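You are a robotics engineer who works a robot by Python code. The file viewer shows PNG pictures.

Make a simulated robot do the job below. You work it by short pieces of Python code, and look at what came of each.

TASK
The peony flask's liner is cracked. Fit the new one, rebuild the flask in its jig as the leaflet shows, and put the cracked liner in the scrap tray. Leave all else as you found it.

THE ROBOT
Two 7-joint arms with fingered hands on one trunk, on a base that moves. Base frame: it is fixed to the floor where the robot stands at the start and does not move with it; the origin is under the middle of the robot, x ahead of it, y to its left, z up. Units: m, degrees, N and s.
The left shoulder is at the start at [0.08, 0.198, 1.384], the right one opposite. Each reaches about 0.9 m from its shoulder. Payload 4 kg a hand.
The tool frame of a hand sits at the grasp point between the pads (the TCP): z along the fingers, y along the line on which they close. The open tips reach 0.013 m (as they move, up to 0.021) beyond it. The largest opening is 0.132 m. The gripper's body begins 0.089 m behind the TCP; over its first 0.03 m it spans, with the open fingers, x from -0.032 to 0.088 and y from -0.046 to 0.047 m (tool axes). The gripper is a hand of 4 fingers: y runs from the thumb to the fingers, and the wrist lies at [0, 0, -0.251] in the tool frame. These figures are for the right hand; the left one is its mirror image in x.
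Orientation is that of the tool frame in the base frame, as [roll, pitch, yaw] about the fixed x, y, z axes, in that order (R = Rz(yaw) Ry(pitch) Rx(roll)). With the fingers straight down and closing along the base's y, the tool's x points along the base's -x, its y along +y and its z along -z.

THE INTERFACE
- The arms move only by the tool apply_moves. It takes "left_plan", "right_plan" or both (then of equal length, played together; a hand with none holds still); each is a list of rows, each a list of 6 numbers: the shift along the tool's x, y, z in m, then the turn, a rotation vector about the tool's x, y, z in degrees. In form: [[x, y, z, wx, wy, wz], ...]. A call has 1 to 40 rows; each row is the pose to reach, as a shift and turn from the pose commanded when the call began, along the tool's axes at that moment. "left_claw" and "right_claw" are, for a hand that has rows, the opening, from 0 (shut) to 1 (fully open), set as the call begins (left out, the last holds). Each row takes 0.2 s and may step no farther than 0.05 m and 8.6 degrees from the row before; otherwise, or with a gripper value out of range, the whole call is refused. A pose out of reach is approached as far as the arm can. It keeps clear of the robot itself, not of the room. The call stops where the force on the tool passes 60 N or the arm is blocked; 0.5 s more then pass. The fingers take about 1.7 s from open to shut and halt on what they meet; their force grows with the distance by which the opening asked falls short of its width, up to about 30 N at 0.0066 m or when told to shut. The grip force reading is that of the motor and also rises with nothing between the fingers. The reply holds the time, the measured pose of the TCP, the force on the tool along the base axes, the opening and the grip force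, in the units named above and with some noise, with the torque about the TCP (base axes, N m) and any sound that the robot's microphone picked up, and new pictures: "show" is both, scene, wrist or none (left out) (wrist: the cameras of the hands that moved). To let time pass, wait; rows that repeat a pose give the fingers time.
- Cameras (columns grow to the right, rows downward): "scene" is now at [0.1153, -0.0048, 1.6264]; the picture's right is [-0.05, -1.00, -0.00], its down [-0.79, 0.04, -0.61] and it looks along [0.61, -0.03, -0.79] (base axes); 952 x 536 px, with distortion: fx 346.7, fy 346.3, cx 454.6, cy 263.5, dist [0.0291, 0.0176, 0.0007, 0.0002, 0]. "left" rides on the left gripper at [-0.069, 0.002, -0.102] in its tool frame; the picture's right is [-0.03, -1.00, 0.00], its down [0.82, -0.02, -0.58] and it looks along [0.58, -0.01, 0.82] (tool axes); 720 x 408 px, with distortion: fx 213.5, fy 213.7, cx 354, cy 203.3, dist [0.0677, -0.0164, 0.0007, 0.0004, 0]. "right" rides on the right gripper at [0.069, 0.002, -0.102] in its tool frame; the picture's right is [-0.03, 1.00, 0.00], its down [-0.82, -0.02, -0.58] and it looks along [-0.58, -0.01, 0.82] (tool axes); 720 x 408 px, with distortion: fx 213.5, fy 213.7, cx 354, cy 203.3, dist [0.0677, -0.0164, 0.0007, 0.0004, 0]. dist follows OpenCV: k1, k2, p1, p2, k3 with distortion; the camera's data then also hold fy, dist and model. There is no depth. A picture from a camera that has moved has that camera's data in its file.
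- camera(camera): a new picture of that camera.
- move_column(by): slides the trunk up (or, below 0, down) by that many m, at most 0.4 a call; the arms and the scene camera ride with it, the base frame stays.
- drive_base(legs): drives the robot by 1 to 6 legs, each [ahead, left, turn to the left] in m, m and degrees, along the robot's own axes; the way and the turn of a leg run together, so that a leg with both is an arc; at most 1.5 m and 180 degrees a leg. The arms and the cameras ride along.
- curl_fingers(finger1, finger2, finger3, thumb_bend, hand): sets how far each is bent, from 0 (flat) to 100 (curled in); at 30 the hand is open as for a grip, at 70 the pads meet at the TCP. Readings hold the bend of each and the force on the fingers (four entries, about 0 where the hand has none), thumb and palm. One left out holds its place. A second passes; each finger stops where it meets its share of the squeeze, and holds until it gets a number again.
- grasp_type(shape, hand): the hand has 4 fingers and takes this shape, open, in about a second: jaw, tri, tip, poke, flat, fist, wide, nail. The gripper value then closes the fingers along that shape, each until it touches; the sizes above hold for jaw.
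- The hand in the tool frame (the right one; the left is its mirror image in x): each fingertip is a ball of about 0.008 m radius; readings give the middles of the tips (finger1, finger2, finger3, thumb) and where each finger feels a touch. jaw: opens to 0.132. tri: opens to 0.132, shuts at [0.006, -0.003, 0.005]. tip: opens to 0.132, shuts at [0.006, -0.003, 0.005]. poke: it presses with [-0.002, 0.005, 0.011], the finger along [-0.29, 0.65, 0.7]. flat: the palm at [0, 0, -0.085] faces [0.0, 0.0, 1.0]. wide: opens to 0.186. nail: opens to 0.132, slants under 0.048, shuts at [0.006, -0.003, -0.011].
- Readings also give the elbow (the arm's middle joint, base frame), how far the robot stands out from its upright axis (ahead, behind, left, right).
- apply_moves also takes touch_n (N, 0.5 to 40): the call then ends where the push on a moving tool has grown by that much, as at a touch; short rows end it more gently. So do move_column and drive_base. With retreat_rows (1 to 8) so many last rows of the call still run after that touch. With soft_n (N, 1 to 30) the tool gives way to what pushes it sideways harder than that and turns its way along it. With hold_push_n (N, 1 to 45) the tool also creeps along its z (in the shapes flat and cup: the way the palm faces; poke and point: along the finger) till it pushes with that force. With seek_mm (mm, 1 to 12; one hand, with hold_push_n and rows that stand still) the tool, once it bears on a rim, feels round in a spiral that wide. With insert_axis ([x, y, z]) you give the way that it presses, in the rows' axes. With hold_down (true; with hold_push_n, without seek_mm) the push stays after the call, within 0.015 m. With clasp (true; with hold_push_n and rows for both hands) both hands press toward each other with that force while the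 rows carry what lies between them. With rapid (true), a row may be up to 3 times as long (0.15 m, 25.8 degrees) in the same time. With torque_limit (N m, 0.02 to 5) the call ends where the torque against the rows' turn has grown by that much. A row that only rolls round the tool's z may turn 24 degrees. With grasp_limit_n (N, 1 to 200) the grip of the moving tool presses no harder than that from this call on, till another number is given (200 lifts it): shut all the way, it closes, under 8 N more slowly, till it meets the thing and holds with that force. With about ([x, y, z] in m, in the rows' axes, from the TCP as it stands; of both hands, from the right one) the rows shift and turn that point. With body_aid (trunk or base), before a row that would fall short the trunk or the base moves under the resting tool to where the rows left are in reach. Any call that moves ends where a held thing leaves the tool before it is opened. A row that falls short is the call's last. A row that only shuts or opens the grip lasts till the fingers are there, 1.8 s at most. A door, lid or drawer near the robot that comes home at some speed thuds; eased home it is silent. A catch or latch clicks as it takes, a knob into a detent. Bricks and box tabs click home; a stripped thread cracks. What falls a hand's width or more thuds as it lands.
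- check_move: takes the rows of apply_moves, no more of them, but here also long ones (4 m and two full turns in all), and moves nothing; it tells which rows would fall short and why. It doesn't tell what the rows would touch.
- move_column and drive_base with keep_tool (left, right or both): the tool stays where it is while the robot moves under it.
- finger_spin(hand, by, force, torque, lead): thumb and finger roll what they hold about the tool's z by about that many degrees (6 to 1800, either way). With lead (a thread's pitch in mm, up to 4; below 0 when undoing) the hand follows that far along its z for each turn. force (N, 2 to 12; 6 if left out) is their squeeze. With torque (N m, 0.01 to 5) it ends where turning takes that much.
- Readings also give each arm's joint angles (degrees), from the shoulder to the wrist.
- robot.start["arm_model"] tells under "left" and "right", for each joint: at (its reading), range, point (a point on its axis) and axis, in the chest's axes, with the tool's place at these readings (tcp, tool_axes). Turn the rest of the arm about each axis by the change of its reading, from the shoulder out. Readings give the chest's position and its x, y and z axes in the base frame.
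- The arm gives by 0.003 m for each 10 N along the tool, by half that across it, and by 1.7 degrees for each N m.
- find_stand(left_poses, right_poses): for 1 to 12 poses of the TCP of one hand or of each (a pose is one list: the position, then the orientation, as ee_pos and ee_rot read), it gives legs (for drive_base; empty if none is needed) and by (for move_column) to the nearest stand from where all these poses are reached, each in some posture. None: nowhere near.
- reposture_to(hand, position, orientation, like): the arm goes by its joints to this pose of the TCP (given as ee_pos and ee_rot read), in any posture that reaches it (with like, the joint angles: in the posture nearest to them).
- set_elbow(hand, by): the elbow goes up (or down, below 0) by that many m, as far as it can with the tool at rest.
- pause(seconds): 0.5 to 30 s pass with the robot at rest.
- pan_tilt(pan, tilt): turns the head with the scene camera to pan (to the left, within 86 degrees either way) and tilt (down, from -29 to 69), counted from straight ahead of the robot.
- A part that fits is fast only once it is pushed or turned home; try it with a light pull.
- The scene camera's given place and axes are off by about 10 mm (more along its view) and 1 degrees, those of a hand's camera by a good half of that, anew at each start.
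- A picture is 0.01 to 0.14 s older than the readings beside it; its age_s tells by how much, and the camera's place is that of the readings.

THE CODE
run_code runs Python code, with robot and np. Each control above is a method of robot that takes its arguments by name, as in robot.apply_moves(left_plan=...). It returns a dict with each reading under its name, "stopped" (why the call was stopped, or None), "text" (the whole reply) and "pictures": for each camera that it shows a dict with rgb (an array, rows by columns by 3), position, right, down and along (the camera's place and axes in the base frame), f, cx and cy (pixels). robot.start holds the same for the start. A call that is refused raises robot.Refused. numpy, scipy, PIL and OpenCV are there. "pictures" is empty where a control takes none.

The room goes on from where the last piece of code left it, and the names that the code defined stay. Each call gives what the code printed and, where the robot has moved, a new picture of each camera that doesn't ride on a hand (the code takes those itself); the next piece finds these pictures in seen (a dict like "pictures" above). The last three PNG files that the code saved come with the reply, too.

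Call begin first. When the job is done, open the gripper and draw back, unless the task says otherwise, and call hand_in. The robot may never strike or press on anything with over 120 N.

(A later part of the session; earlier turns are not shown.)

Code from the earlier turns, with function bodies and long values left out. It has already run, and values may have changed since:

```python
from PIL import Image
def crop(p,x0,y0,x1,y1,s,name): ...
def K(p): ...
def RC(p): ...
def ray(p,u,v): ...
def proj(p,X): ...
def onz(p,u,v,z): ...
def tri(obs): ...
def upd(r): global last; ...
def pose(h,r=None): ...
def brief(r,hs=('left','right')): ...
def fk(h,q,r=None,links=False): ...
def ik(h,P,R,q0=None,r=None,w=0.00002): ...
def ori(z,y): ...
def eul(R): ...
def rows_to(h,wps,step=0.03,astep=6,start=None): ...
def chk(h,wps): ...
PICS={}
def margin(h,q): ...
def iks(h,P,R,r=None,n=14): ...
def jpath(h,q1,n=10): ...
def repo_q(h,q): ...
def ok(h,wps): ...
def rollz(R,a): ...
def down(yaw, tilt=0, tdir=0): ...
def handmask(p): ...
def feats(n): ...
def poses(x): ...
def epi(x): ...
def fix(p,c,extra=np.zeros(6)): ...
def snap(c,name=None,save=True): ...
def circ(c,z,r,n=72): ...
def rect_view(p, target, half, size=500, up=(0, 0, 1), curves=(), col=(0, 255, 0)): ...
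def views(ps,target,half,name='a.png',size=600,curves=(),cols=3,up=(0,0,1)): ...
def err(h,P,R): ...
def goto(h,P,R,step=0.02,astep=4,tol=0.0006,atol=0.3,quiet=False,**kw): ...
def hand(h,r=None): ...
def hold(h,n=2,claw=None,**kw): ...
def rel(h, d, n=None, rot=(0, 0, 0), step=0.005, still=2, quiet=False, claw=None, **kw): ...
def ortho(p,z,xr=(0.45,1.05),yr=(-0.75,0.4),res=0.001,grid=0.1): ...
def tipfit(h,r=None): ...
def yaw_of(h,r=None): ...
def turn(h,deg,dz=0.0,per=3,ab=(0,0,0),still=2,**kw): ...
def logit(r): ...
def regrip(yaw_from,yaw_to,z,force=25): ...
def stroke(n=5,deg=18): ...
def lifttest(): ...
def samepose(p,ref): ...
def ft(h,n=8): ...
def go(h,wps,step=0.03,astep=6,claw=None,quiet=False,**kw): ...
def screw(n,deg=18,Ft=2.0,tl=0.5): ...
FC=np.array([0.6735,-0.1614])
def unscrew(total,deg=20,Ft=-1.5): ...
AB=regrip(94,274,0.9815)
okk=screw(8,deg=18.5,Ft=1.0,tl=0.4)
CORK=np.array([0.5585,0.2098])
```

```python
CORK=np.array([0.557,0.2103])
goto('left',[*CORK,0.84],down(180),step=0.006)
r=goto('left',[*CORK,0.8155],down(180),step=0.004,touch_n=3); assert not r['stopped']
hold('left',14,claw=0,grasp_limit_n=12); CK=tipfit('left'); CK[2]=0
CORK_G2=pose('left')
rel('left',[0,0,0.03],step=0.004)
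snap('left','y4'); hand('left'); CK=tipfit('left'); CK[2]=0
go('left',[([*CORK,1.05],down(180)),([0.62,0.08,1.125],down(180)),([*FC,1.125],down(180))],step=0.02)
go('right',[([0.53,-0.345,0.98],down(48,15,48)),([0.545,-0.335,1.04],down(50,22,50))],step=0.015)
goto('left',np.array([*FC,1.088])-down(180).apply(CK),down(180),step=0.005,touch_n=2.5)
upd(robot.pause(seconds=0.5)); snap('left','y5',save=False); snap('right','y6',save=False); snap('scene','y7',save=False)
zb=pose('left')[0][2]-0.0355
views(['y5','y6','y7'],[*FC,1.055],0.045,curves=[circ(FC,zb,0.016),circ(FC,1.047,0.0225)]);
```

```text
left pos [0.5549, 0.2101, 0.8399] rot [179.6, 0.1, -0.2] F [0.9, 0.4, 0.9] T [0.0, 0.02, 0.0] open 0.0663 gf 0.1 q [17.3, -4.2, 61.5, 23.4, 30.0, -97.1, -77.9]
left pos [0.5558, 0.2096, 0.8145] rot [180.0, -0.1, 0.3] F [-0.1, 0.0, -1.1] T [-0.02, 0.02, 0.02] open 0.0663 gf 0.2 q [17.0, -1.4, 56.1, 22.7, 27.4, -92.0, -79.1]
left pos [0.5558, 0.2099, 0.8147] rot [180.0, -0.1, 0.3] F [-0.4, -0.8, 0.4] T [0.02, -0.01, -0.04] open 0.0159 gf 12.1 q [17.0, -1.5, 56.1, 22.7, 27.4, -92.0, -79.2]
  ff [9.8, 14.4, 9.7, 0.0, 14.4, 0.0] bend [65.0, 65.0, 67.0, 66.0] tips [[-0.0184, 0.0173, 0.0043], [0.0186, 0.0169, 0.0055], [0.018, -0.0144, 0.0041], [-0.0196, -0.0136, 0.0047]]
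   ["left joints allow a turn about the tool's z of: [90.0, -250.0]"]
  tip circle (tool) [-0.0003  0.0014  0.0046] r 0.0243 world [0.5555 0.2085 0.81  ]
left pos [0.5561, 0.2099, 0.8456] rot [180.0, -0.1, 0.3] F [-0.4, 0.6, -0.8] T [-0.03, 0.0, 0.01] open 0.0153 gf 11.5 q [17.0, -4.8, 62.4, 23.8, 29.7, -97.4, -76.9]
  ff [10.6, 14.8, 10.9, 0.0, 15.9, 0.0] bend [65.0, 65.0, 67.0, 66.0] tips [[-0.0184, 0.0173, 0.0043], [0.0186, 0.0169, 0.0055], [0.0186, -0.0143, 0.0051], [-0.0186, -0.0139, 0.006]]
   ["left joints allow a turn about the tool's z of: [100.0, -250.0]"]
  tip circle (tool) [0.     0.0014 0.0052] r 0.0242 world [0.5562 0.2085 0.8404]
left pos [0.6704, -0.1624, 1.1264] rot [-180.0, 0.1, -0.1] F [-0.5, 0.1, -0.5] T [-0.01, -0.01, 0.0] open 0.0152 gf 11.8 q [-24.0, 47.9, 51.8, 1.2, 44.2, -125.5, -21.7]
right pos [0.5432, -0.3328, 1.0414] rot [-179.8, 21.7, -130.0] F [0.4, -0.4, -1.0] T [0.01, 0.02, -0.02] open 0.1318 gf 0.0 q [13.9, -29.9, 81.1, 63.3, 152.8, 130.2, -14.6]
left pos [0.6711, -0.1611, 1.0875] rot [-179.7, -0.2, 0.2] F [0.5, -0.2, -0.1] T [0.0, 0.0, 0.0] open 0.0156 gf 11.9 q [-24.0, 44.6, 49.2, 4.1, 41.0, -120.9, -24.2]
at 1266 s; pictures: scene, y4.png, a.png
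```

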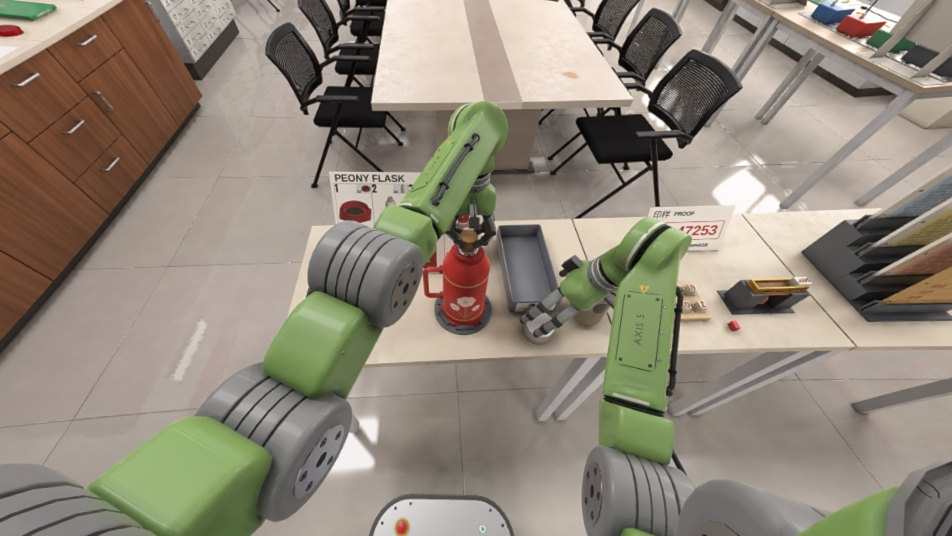

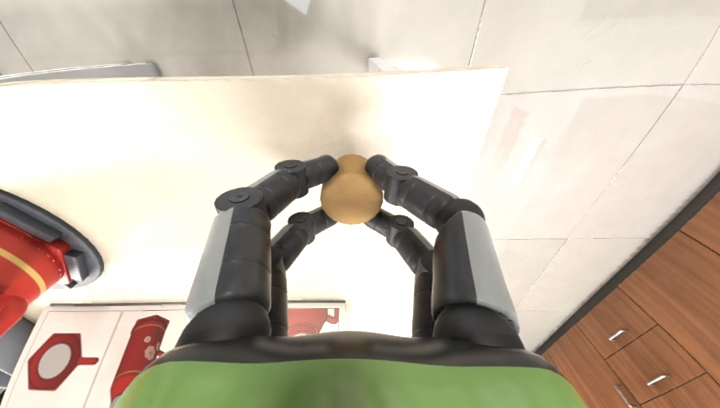

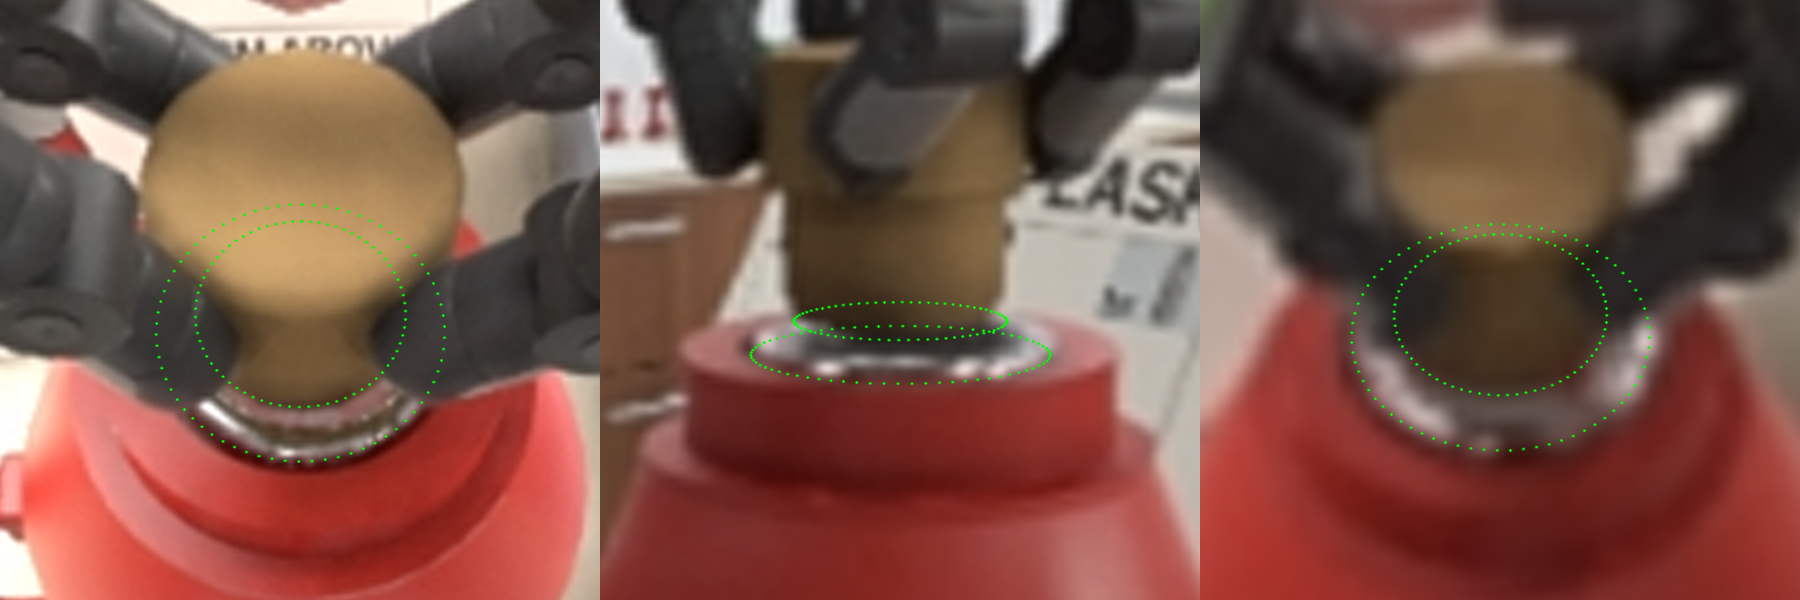

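```python
rel('left',[0.0003,-0.0005,0],step=0.001,quiet=True)
r=rel('left',[0,0,-0.03],step=0.0008,still=0,touch_n=3.0)
hold('left',4)
snap('left','y5',save=False); snap('right','y6',save=False)
views(['y5','y6'],[*FC,1.055],0.045);
```

```text
STOPPED: stopped in row 33 (left hand): the force on the tool changed by as much as was asked; the commanded pose now lies on the row's line, as far along as the tool got
left pos [0.672, -0.1621, 1.0636] rot [-179.7, -0.2, 0.3] F [0.2, 0.5, -0.5] T [0.01, 0.0, 0.03] open 0.0156 gf 12.1 q [-24.1, 44.0, 46.3, 5.6, 39.3, -117.8, -25.8]
left pos [0.6719, -0.1622, 1.0637] rot [-179.7, -0.2, 0.3] F [1.0, -0.5, 0.2] T [0.0, -0.03, -0.01] open 0.0156 gf 12.2 q [-24.1, 43.9, 46.3, 5.6, 39.3, -117.8, -25.8]
  ff [12.7, 17.3, 12.6, 0.0, 17.1, 0.0] bend [65.0, 65.0, 67.0, 66.0] tips [[-0.0184, 0.0173, 0.0043], [0.0185, 0.0161, 0.0056], [0.0178, -0.0144, 0.005], [-0.0186, -0.0139, 0.006]]
   ["left joints allow a turn about the tool's z of: [160.0, -200.0]"]
at 1276 s; pictures: scene, a.png
```

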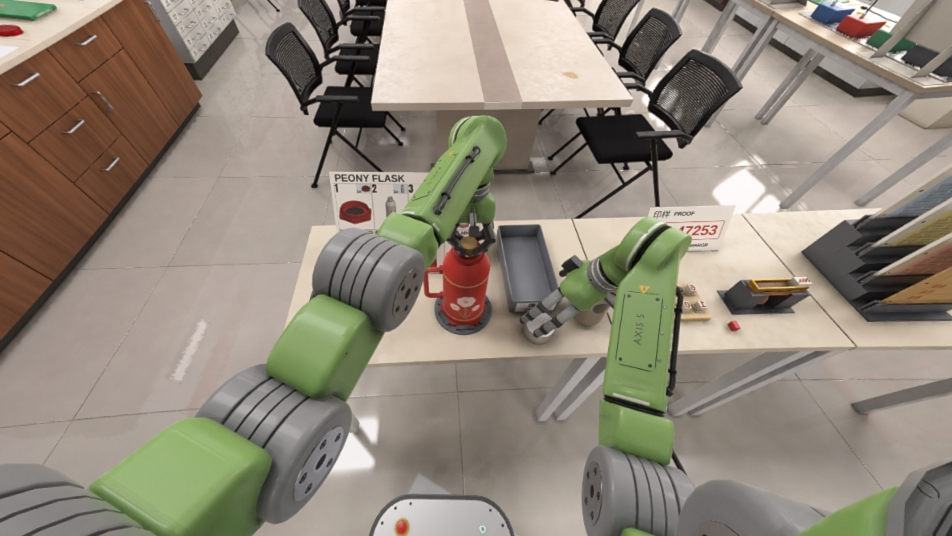

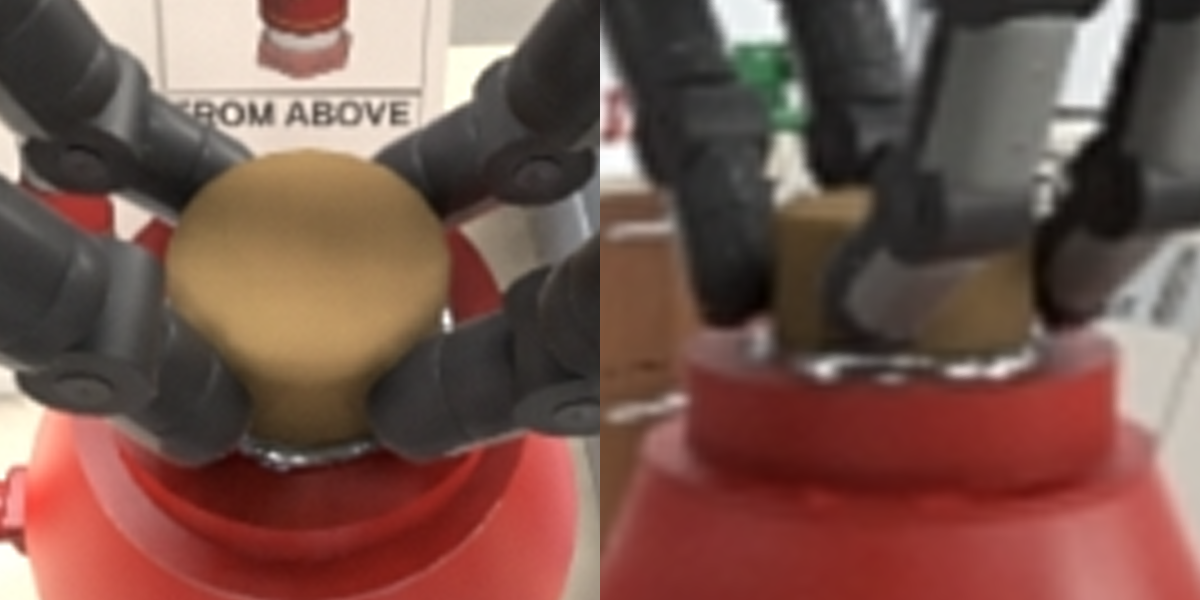

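```python
for k in range(5):
    r=rel('left',[0,0,-0.0008],step=0.001,still=4)
    if r['left_contact_force'][2]>3.5: break
rel('left',[0,0,0.0008],step=0.001,still=3)
hold('left',3,claw=0,grasp_limit_n=4)
hold('left',6,claw=0.55)
rel('left',[0,0,0.067],step=0.006,touch_n=3)
upd(robot.pause(seconds=0.5)); snap('left','y8',save=False); snap('right','y9',save=False)
cv=[circ(FC,1.046,0.032),circ(FC,1.068,0.0195)]
views(['y8','y9','f2','d3'],[*FC,1.05],0.05,curves=cv,cols=2,size=600);
```

```text
left pos [0.673, -0.1612, 1.0626] rot [-179.7, -0.2, 0.3] F [-0.5, -1.2, 1.5] T [-0.03, 0.03, 0.01] open 0.0156 gf 11.8 q [-24.0, 44.1, 46.1, 5.6, 39.3, -117.7, -26.0]
left pos [0.6726, -0.1613, 1.0626] rot [-179.7, -0.2, 0.3] F [0.9, -0.3, 3.4] T [-0.06, 0.04, 0.02] open 0.0159 gf 11.7 q [-24.0, 43.9, 46.3, 5.7, 39.2, -117.7, -26.0]
left pos [0.6731, -0.1615, 1.0625] rot [-179.8, -0.2, 0.3] F [-0.2, -0.6, 6.2] T [-0.06, 0.02, 0.0] open 0.0159 gf 11.5 q [-24.0, 44.3, 45.8, 5.7, 39.2, -117.5, -26.1]
left pos [0.6727, -0.1615, 1.0626] rot [-179.7, -0.2, 0.3] F [1.1, 0.4, 4.3] T [-0.02, 0.02, 0.01] open 0.0158 gf 11.8 q [-24.1, 44.0, 46.2, 5.6, 39.2, -117.6, -26.0]
left pos [0.6727, -0.1615, 1.0627] rot [-179.7, -0.2, 0.3] F [-0.3, -0.4, 3.7] T [0.0, 0.02, 0.04] open 0.0158 gf 3.8 q [-24.1, 44.0, 46.1, 5.6, 39.2, -117.6, -25.9]
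  ff [5.0, 9.3, 5.2, 0.0, 9.6, 0.1] bend [65.0, 65.0, 66.0, 66.0] tips [[-0.0184, 0.0173, 0.0043], [0.0174, 0.0175, 0.0049], [0.018, -0.0154, 0.005], [-0.0191, -0.015, 0.0057]]
   ["left joints allow a turn about the tool's z of: [160.0, -200.0]"]
left pos [0.6732, -0.1617, 1.0628] rot [-179.7, -0.2, 0.3] F [0.5, 1.0, 0.5] T [0.01, 0.01, -0.02] open 0.0719 gf 0.1 q [-24.1, 44.2, 46.1, 5.6, 39.2, -117.7, -25.9]
  ff [0.0, 0.0, 0.0, 0.0, 0.0, 0.0] bend [48.0, 48.0, 48.0, 48.0] tips [[-0.0177, 0.0449, 0.0054], [0.0182, 0.0433, 0.0052], [0.0184, -0.0441, 0.0049], [-0.0183, -0.0438, 0.0046]]
   ["left joints allow a turn about the tool's z of: [160.0, -200.0]"]
left pos [0.6713, -0.1629, 1.1285] rot [-179.7, -0.2, 0.3] F [-0.9, -0.3, 0.5] T [0.01, 0.0, -0.01] open 0.0719 gf 0.1 q [-24.2, 48.3, 51.8, 1.0, 44.0, -125.9, -21.0]
at 1289 s; pictures: scene, a.png
```

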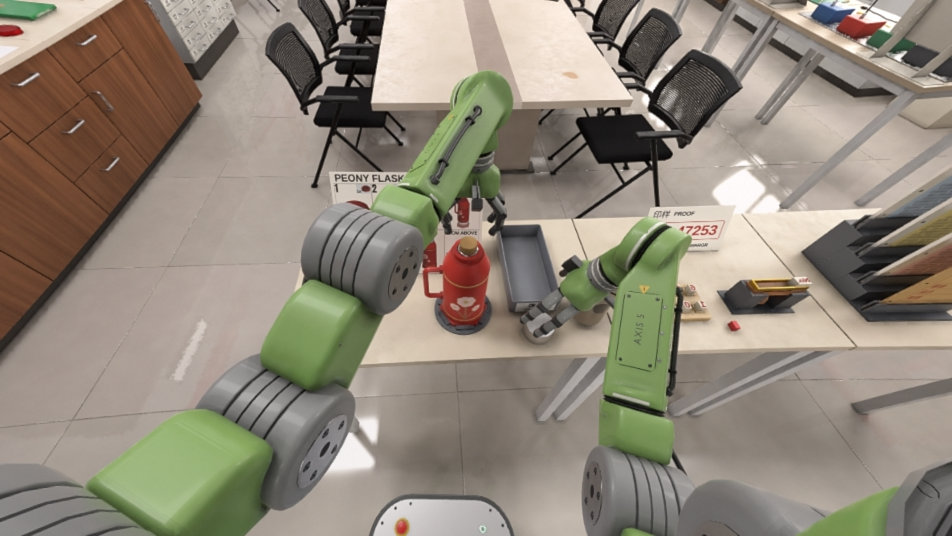

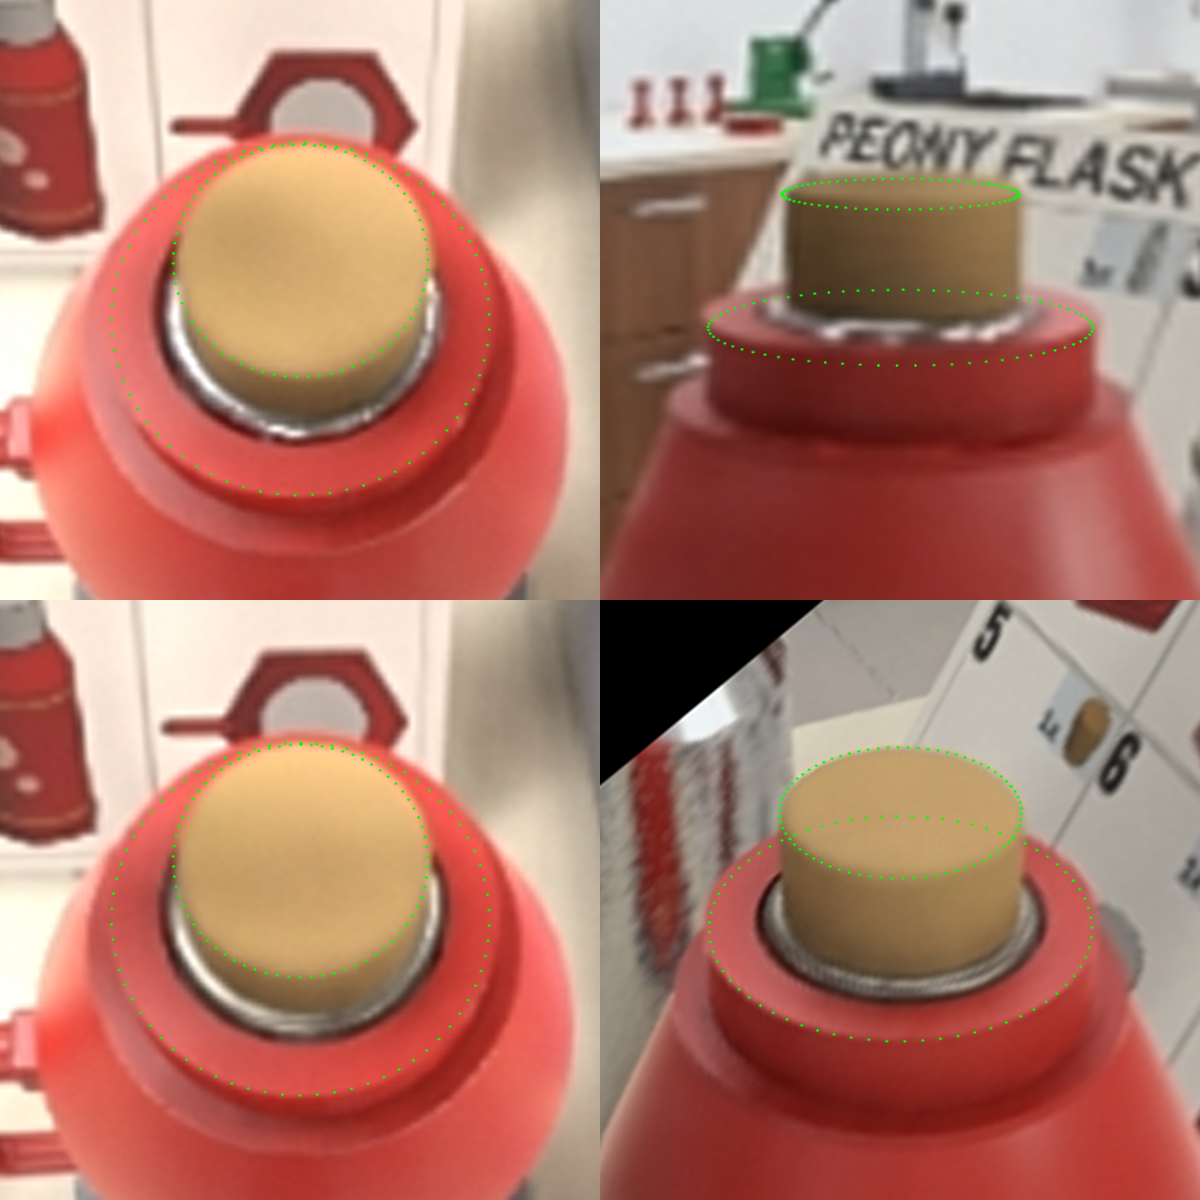

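```python
go('left',[([0.68,-0.02,1.13],down(140)),([0.672,0.03,1.075],down(95,15,-90))],step=0.015,claw=1.0)
CUP=np.array([0.6035,-0.364])
go('right',[([0.58,-0.355,1.0],down(15,5,30)),([*CUP,0.95],down(0))],step=0.015,claw=0.75)
goto('right',[*CUP,0.875],down(0),step=0.01); upd(robot.pause(seconds=0.5)); snap('right','z1')
views(['z1','e2'],[*CUP,0.82],0.06,curves=[circ(CUP,0.829,0.0358)]);
```

```text
left pos [0.6718, 0.0307, 1.0758] rot [178.6, -15.0, -85.0] F [0.7, 0.6, -0.4] T [0.01, 0.0, 0.02] open 0.1307 gf 0.1 q [1.7, 23.4, 58.6, 25.4, 67.1, -136.5, -120.5]
right pos [0.6029, -0.3641, 0.951] rot [179.9, 0.0, 179.7] F [-0.8, -0.7, 0.5] T [0.02, 0.0, -0.01] open 0.0978 gf 0.1 q [5.8, 2.1, 56.0, 43.2, 135.4, 126.3, 39.5]
right pos [0.6026, -0.3638, 0.8735] rot [-179.6, 0.0, 179.8] F [0.3, 0.3, 0.7] T [-0.01, -0.01, -0.02] open 0.0978 gf 0.0 q [5.5, 6.2, 42.3, 43.0, 143.4, 111.3, 48.2]
at 1300 s; pictures: scene, z1.png, a.png
```

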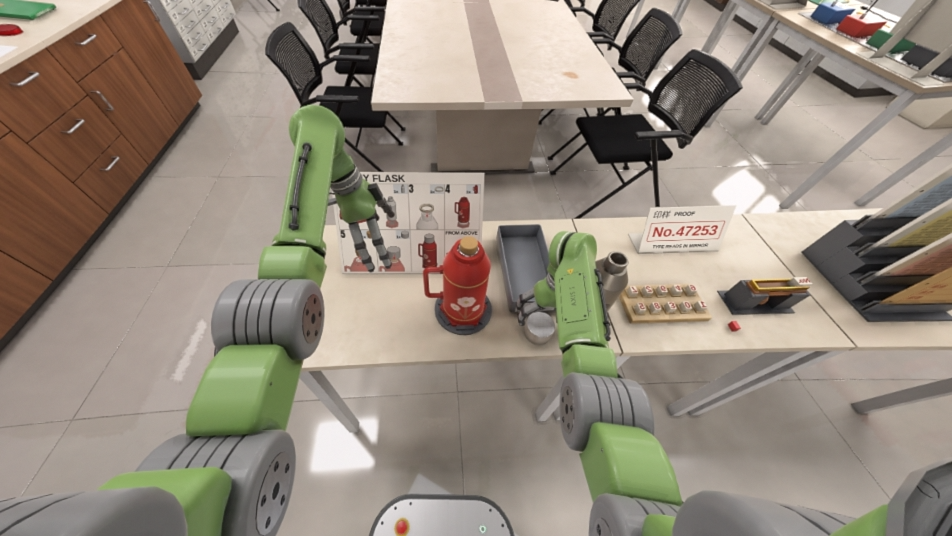

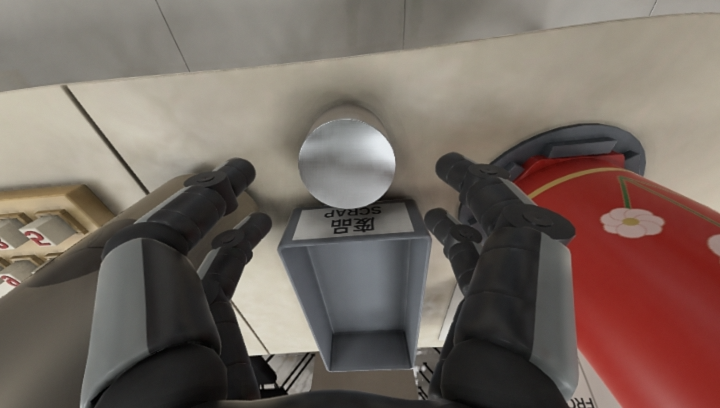

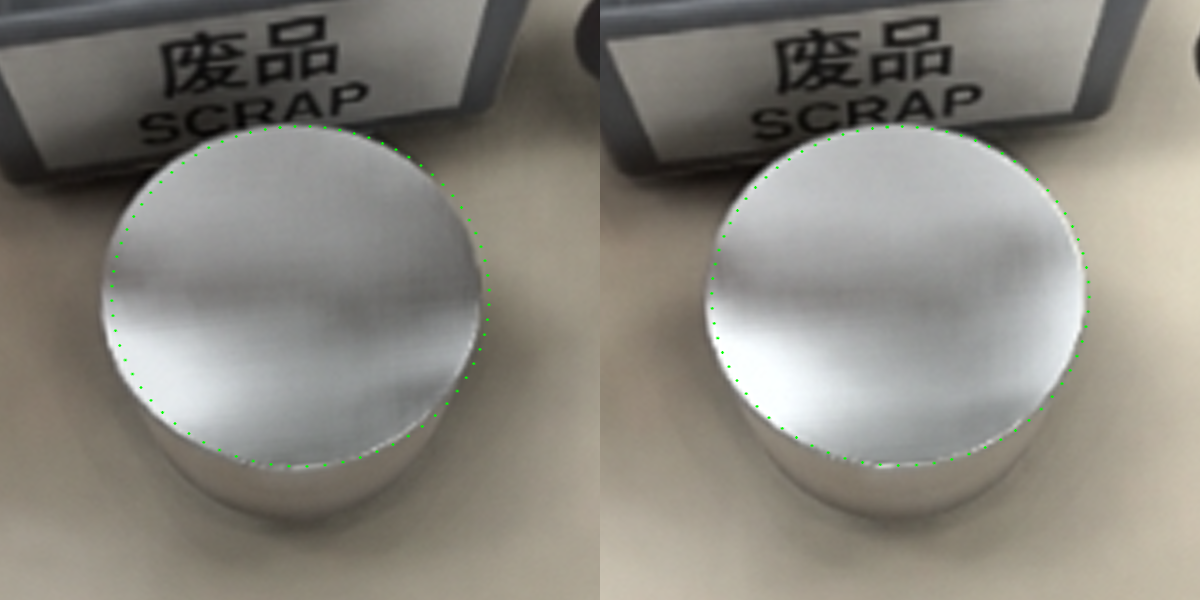

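```python
CUP=np.array([0.6033,-0.3632])
goto('right',[*CUP,0.84],down(0),step=0.006)
r=goto('right',[*CUP,0.812],down(0),step=0.004,touch_n=3); assert not r['stopped']
hold('right',14,claw=0,grasp_limit_n=18); CC=tipfit('right'); CC[2]=0
CUP_G2=pose('right'); cup_h=CUP_G2[0][2]-0.78
rel('right',[0,0,0.04],step=0.005)
go('right',[([*CUP,1.06],down(0)),([0.64,-0.28,1.125],down(0)),([*FC,1.125],down(0))],step=0.018)
CC=tipfit('right'); CC[2]=0
goto('right',np.array([*FC,1.11])-down(0).apply(CC),down(0),step=0.005)
r=goto('right',np.array([*FC,1.051+cup_h])-down(0).apply(CC),down(0),step=0.003,touch_n=2.5)
upd(robot.pause(seconds=0.5)); snap('right','z2',save=False); snap('left','z3',save=False); snap('scene','z4',save=False)
zb=pose('right')[0][2]-cup_h
views(['z2','z3','z4'],[*FC,1.05],0.06,curves=[circ(FC,zb,0.0358),circ(FC,1.033,0.037)]);
```

```text
right pos [0.6035, -0.3627, 0.84] rot [179.9, -0.2, 179.8] F [0.9, 0.1, -0.1] T [0.0, -0.02, -0.01] open 0.0978 gf 0.0 q [5.8, 9.6, 35.9, 40.9, 147.3, 104.4, 51.4]
right pos [0.6041, -0.3627, 0.8138] rot [-179.8, 0.2, -179.7] F [-0.1, 0.6, 0.5] T [-0.03, 0.02, 0.01] open 0.0978 gf 0.0 q [5.7, 12.5, 30.7, 38.9, 149.7, 98.2, 53.9]
right pos [0.6037, -0.3626, 0.8134] rot [-179.8, 0.1, -179.7] F [0.5, -0.2, -0.5] T [-0.01, -0.04, 0.01] open 0.0582 gf 18.5 q [5.7, 12.5, 30.7, 38.9, 149.7, 98.2, 53.9]
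  ff [16.3, 15.4, 16.3, 0.1, 14.2, 0.1] bend [54.0, 52.0, 52.0, 52.0] tips [[0.018, 0.0346, 0.0044], [-0.0184, 0.0369, 0.0047], [-0.0186, -0.0379, 0.0047], [0.0195, -0.036, 0.0043]]
   ["right joints allow a turn about the tool's z of: [120.0, -230.0]"]
  tip circle (tool) [-0.0019 -0.0008  0.0045] r 0.0409 world [ 0.6056 -0.3634  0.8089]
right pos [0.6043, -0.3634, 0.8541] rot [-179.8, 0.1, -179.7] F [-0.4, -0.1, -0.5] T [0.0, -0.01, 0.04] open 0.0582 gf 17.9 q [5.6, 8.3, 37.9, 42.4, 145.5, 107.3, 49.8]
right pos [0.6715, -0.1623, 1.125] rot [179.8, 0.0, 179.6] F [-0.9, 0.1, -0.4] T [-0.02, -0.01, -0.03] open 0.0578 gf 18.0 q [-15.8, 33.2, 51.1, 27.6, 121.6, 145.8, 47.5]
  tip circle (tool) [-0.0022 -0.0007  0.0046] r 0.041 world [ 0.6737 -0.163   1.1204]
right pos [0.6709, -0.161, 1.1104] rot [180.0, 0.0, 179.9] F [-1.3, 0.5, -0.3] T [-0.02, -0.03, -0.02] open 0.0578 gf 17.7 q [-16.1, 32.5, 48.9, 29.7, 123.0, 143.9, 49.1]
right pos [0.6718, -0.1607, 1.0846] rot [-179.9, 0.0, -179.7] F [-0.5, 0.1, 0.5] T [0.02, 0.02, 0.0] open 0.0578 gf 17.9 q [-16.0, 31.4, 45.1, 32.7, 125.7, 140.3, 51.3]
at 1327 s; pictures: scene, a.png
```

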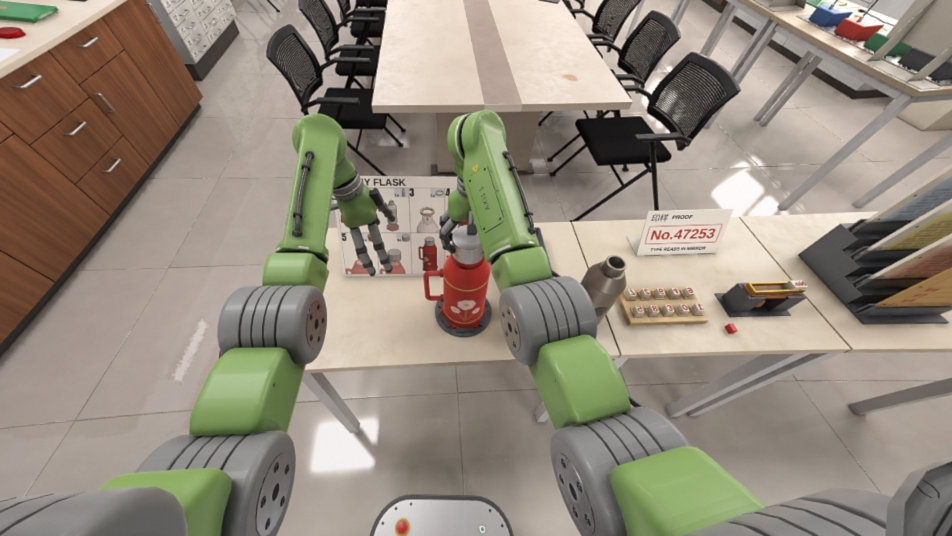

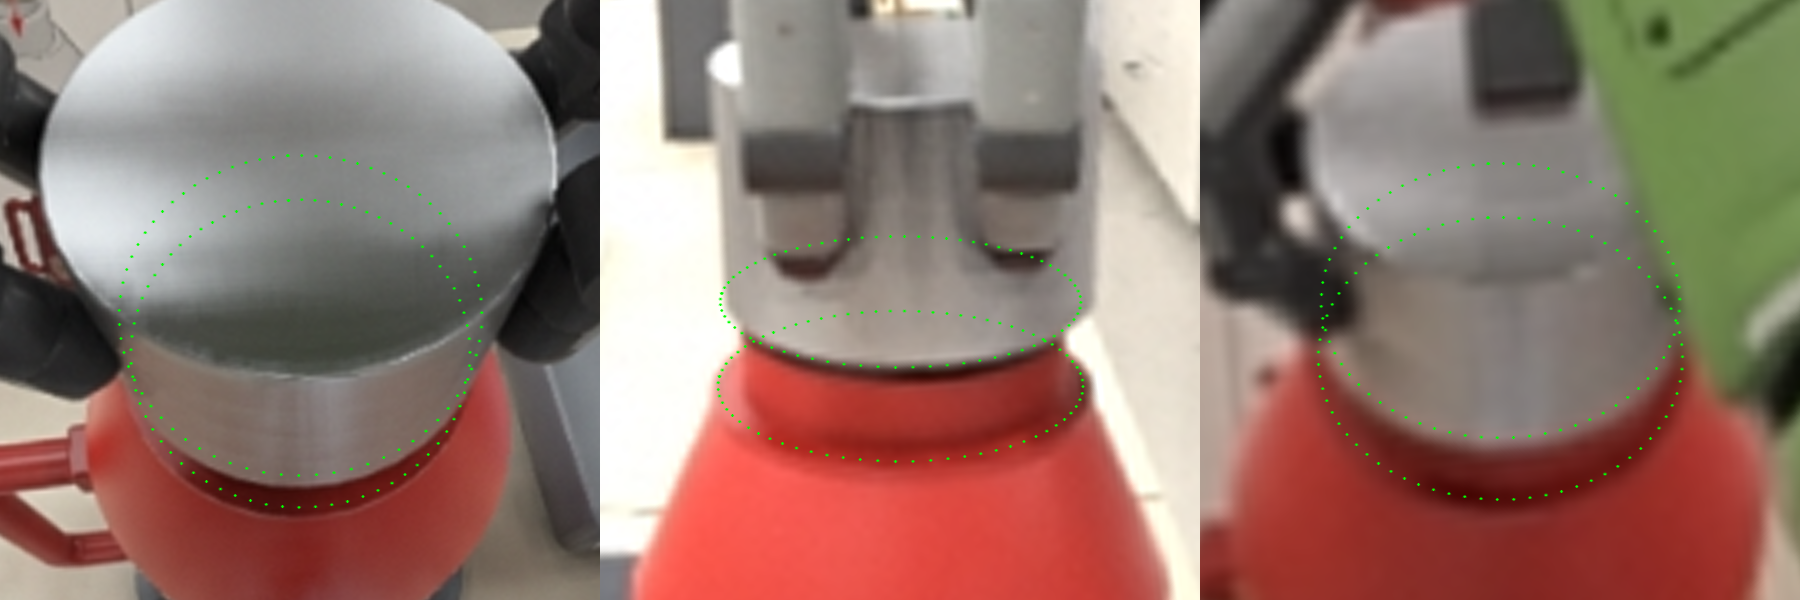

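```python
rel('right',[0.001,0,0],step=0.001,quiet=True)
r=rel('right',[0,0,-0.022],step=0.0007,still=0,touch_n=3.0); hand('right')
hold('right',4)
snap('left','z3',save=False); snap('right','z2',save=False)
views(['z2','z3','c2'],[*FC,1.05],0.06);
```

```text
STOPPED: stopped in row 31 (right hand): the force on the tool changed by as much as was asked; the commanded pose now lies on the row's line, as far along as the tool got
right pos [0.6721, -0.1616, 1.0646] rot [-179.8, 0.0, -179.7] F [-0.1, 0.7, 0.2] T [-0.03, -0.03, 0.0] open 0.0576 gf 18.1 q [-15.9, 31.3, 41.7, 34.5, 128.0, 137.1, 53.5]
['heard: snap']
  ff [17.3, 17.1, 18.0, 0.0, 17.0, 0.0] bend [54.0, 52.0, 52.0, 52.0] tips [[0.018, 0.0346, 0.0044], [-0.0175, 0.0378, 0.0049], [-0.0171, -0.0367, 0.0052], [0.0183, -0.0361, 0.0045]]
   ["right joints allow a turn about the tool's z of: [130.0, -230.0]", 'heard: snap', "stopped in row 31 (right hand): the force on the tool changed by as much as was asked; the commanded pose now lies on the row's line, as far along as the tool got"]
right pos [0.6721, -0.1616, 1.0647] rot [-179.9, 0.0, -179.7] F [0.1, 1.5, 0.7] T [-0.03, -0.03, 0.0] open 0.0576 gf 17.8 q [-15.9, 31.3, 41.7, 34.5, 128.0, 137.0, 53.5]
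  ff [17.3, 17.1, 18.0, 0.0, 17.0, 0.0] bend [54.0, 52.0, 52.0, 52.0] tips [[0.018, 0.0346, 0.0044], [-0.0175, 0.0378, 0.0049], [-0.0171, -0.0367, 0.0052], [0.0183, -0.0361, 0.0045]]
   ["right joints allow a turn about the tool's z of: [130.0, -230.0]"]
at 1337 s; pictures: scene, a.png
```

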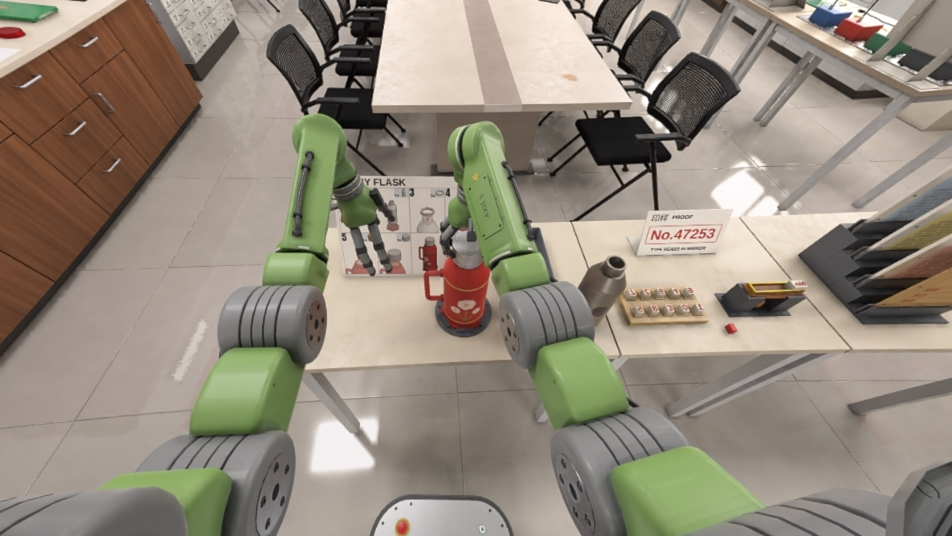

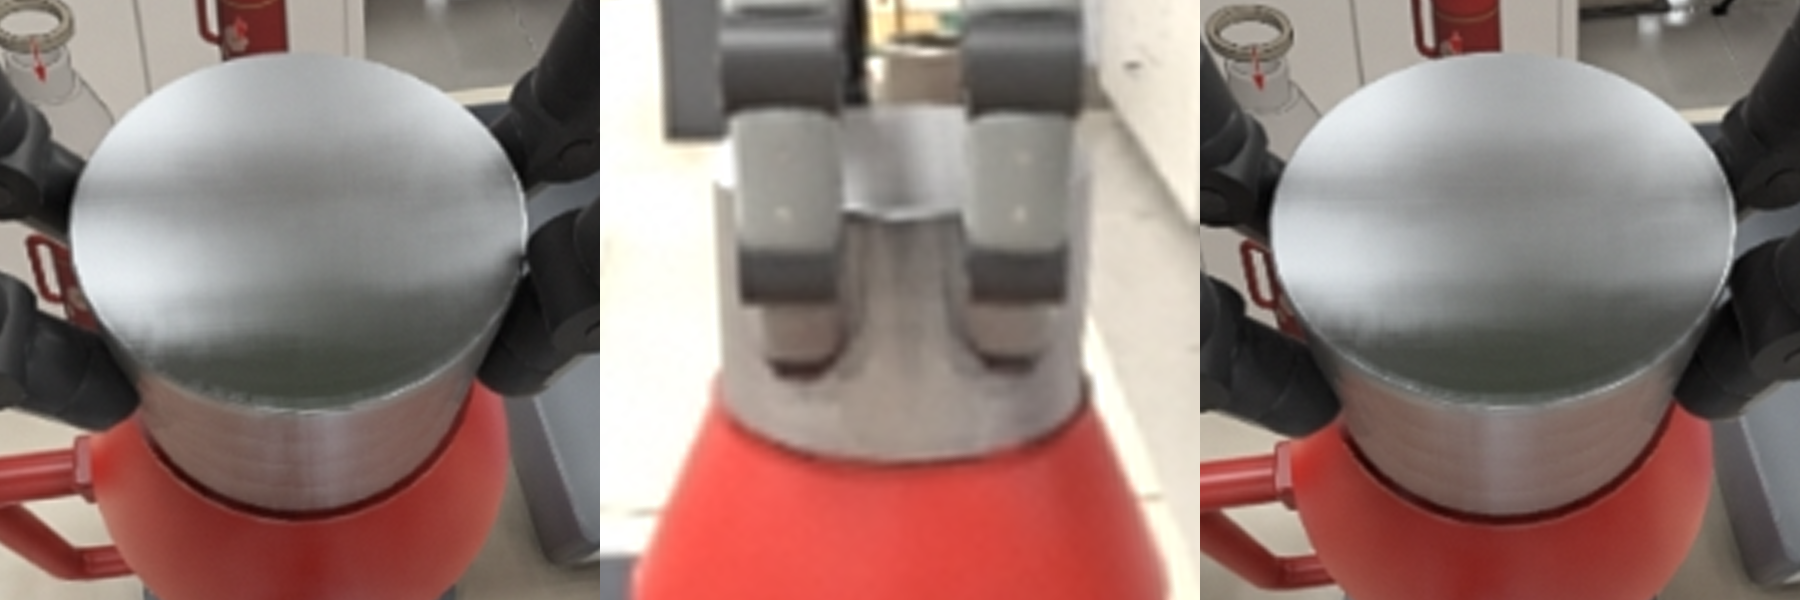

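```python
for k in range(4):
    r=rel('right',[0,0,-0.0008],step=0.001,still=4)
    if r['right_contact_force'][2]>4: break
for k in range(8):
    r=rel('right',[0,0,0.0006],step=0.001,still=5)
    if r['right_contact_force'][2]<-1.8: break
rel('right',[0,0,-0.0009],step=0.001,still=4)
hold('right',3,claw=0,grasp_limit_n=5)
hold('right',6,claw=0.85)
rel('right',[0,0,0.07],step=0.006,touch_n=3)
go('right',[([0.66,-0.36,1.12],down(0))],step=0.015)
upd(robot.pause(seconds=0.5)); snap('right','z5'); snap('left','z6',save=False); snap('scene','z7',save=False)
cv=[circ(FC,1.081,0.0358),circ(FC,1.033,0.037)]
views(['z6','z7','s0'],[*FC,0.94],0.18,curves=cv);
```

```text
right pos [0.6717, -0.1615, 1.0645] rot [-179.8, 0.0, -179.7] F [1.2, 0.5, 2.0] T [-0.02, -0.03, 0.0] open 0.0577 gf 18.2 q [-16.0, 31.2, 41.7, 34.6, 128.0, 137.0, 53.6]
right pos [0.6717, -0.1615, 1.0645] rot [-179.9, -0.1, -179.7] F [0.8, 0.6, 2.6] T [-0.02, -0.02, -0.02] open 0.0577 gf 17.7 q [-16.0, 31.2, 41.7, 34.6, 128.0, 137.0, 53.6]
right pos [0.672, -0.1615, 1.0644] rot [-179.9, 0.0, -179.7] F [-1.9, 0.0, 3.9] T [-0.02, 0.01, -0.02] open 0.0577 gf 18.0 q [-15.9, 31.5, 41.4, 34.5, 128.2, 136.8, 53.8]
right pos [0.6717, -0.1614, 1.0643] rot [-179.9, 0.0, -179.7] F [0.4, 0.3, 6.3] T [-0.05, -0.02, -0.07] open 0.0577 gf 18.1 q [-16.0, 31.3, 41.5, 34.7, 128.2, 136.8, 53.7]
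right pos [0.6721, -0.1614, 1.0643] rot [-179.9, 0.0, -179.7] F [-0.4, 0.1, 6.0] T [-0.05, 0.06, -0.05] open 0.0577 gf 18.0 q [-15.9, 31.6, 41.2, 34.6, 128.3, 136.7, 53.8]
right pos [0.6723, -0.1614, 1.0644] rot [-179.9, -0.1, -179.7] F [-1.5, -0.1, 4.0] T [-0.02, 0.02, -0.01] open 0.0577 gf 17.6 q [-15.9, 31.7, 41.2, 34.5, 128.3, 136.7, 53.8]
right pos [0.6724, -0.1611, 1.0645] rot [-179.9, -0.1, -179.7] F [-1.5, -1.6, 2.3] T [-0.05, -0.01, -0.06] open 0.0577 gf 18.5 q [-16.0, 31.7, 41.2, 34.5, 128.2, 136.8, 53.8]
right pos [0.672, -0.1613, 1.0646] rot [-179.9, -0.1, -179.7] F [0.8, 0.3, 0.8] T [-0.01, -0.05, -0.01] open 0.0575 gf 18.2 q [-16.0, 31.3, 41.6, 34.6, 128.0, 137.1, 53.6]
right pos [0.672, -0.1613, 1.0646] rot [-179.9, -0.1, -179.7] F [-0.2, 0.0, 0.0] T [-0.04, -0.02, -0.06] open 0.0575 gf 18.2 q [-16.0, 31.3, 41.6, 34.6, 128.0, 137.1, 53.6]
right pos [0.6718, -0.1614, 1.0647] rot [-179.9, -0.1, -179.7] F [0.6, -0.3, -2.7] T [0.0, -0.07, -0.02] open 0.0575 gf 18.1 q [-16.0, 31.1, 41.9, 34.7, 127.9, 137.3, 53.4]
right pos [0.6716, -0.1615, 1.0646] rot [-179.9, -0.1, -179.7] F [-0.2, 0.8, -1.2] T [0.01, 0.02, -0.01] open 0.0575 gf 18.3 q [-16.0, 31.1, 41.9, 34.7, 127.9, 137.2, 53.5]
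right pos [0.6707, -0.1609, 1.0654] rot [-179.9, -0.1, -179.7] F [0.5, 1.5, 0.1] T [0.02, 0.01, 0.0] open 0.0593 gf 5.7 q [-16.0, 31.2, 41.8, 34.6, 127.9, 137.3, 53.4]
  ff [5.6, 5.9, 6.8, 0.0, 6.2, 0.0] bend [53.0, 52.0, 51.0, 52.0] tips [[0.0183, 0.0354, 0.0053], [-0.0179, 0.0384, 0.0045], [-0.0173, -0.039, 0.0048], [0.0187, -0.0377, 0.0056]]
   ["right joints allow a turn about the tool's z of: [130.0, -230.0]"]
right pos [0.6706, -0.1612, 1.0652] rot [-179.9, 0.0, -179.6] F [0.0, 0.2, -0.1] T [0.03, -0.01, 0.01] open 0.1124 gf 0.1 q [-15.9, 31.1, 41.8, 34.7, 127.9, 137.3, 53.4]
  ff [0.1, 0.0, 0.1, 0.1, 0.1, 0.0] bend [36.0, 36.0, 36.0, 37.0] tips [[0.0184, 0.0639, 0.0055], [-0.018, 0.0635, 0.0064], [-0.0185, -0.0634, 0.0061], [0.02, -0.0635, 0.0046]]
   ["right joints allow a turn about the tool's z of: [130.0, -230.0]"]
right pos [0.6703, -0.1617, 1.1373] rot [-179.9, 0.0, -179.6] F [0.8, 0.3, -0.1] T [-0.01, 0.01, 0.03] open 0.1124 gf 0.0 q [-15.9, 34.2, 51.8, 27.0, 119.5, 148.3, 44.9]
right pos [0.6604, -0.3578, 1.1166] rot [-180.0, 0.0, 179.9] F [1.3, 0.0, 0.4] T [0.01, -0.01, 0.0] open 0.1125 gf 0.1 q [4.6, 22.4, 62.2, 27.5, 121.1, 146.4, 26.4]
at 1366 s; pictures: scene, z5.png, a.png
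```

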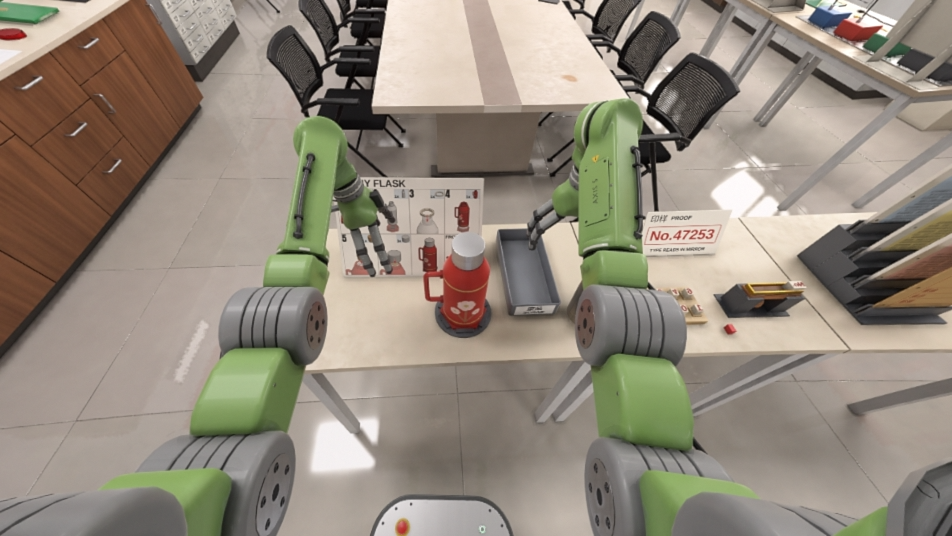

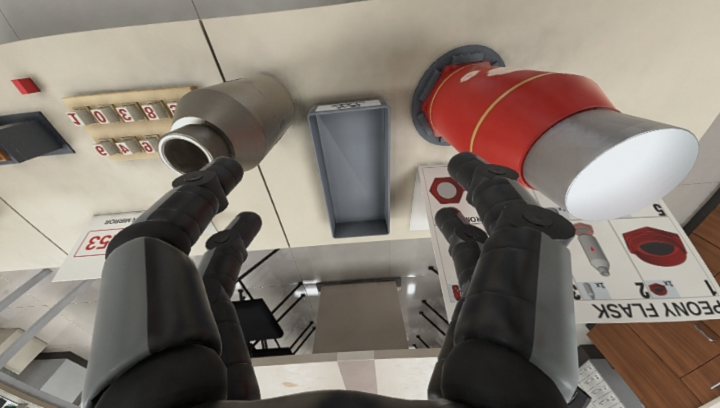

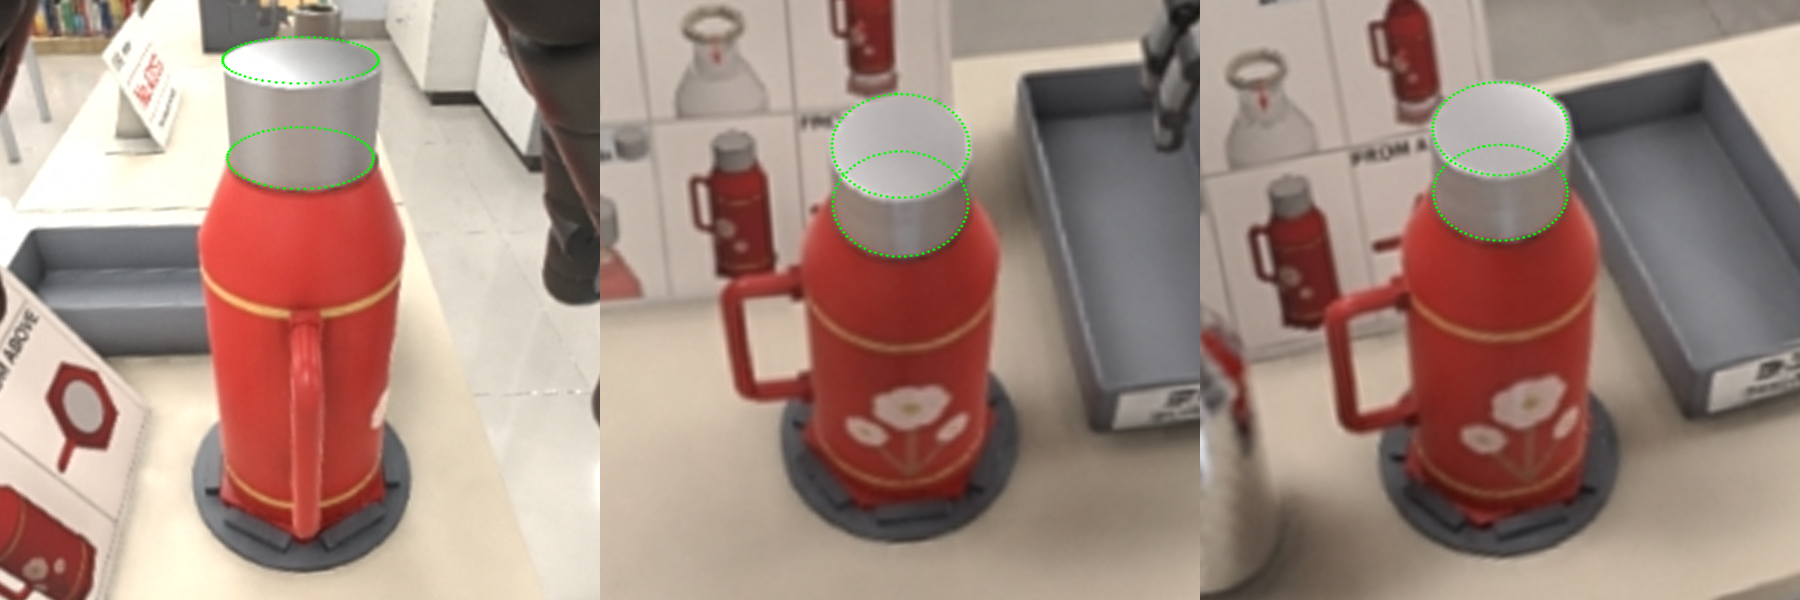

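```python
ims=[ortho(PICS[n],0.84,xr=(0.62,1.0),yr=(-0.48,-0.22),res=0.0006,grid=0.02) for n in ('z5','y2','z7','g2')]
ims2=[ortho(PICS[n],0.784,xr=(0.62,1.0),yr=(-0.48,-0.22),res=0.0006,grid=0.02) for n in ('z5','y2','z7','g2')]
Image.fromarray(np.vstack([np.hstack(ims),np.hstack(ims2)])).save('a.png')
```

```text
at 1366 s; pictures: a.png
```

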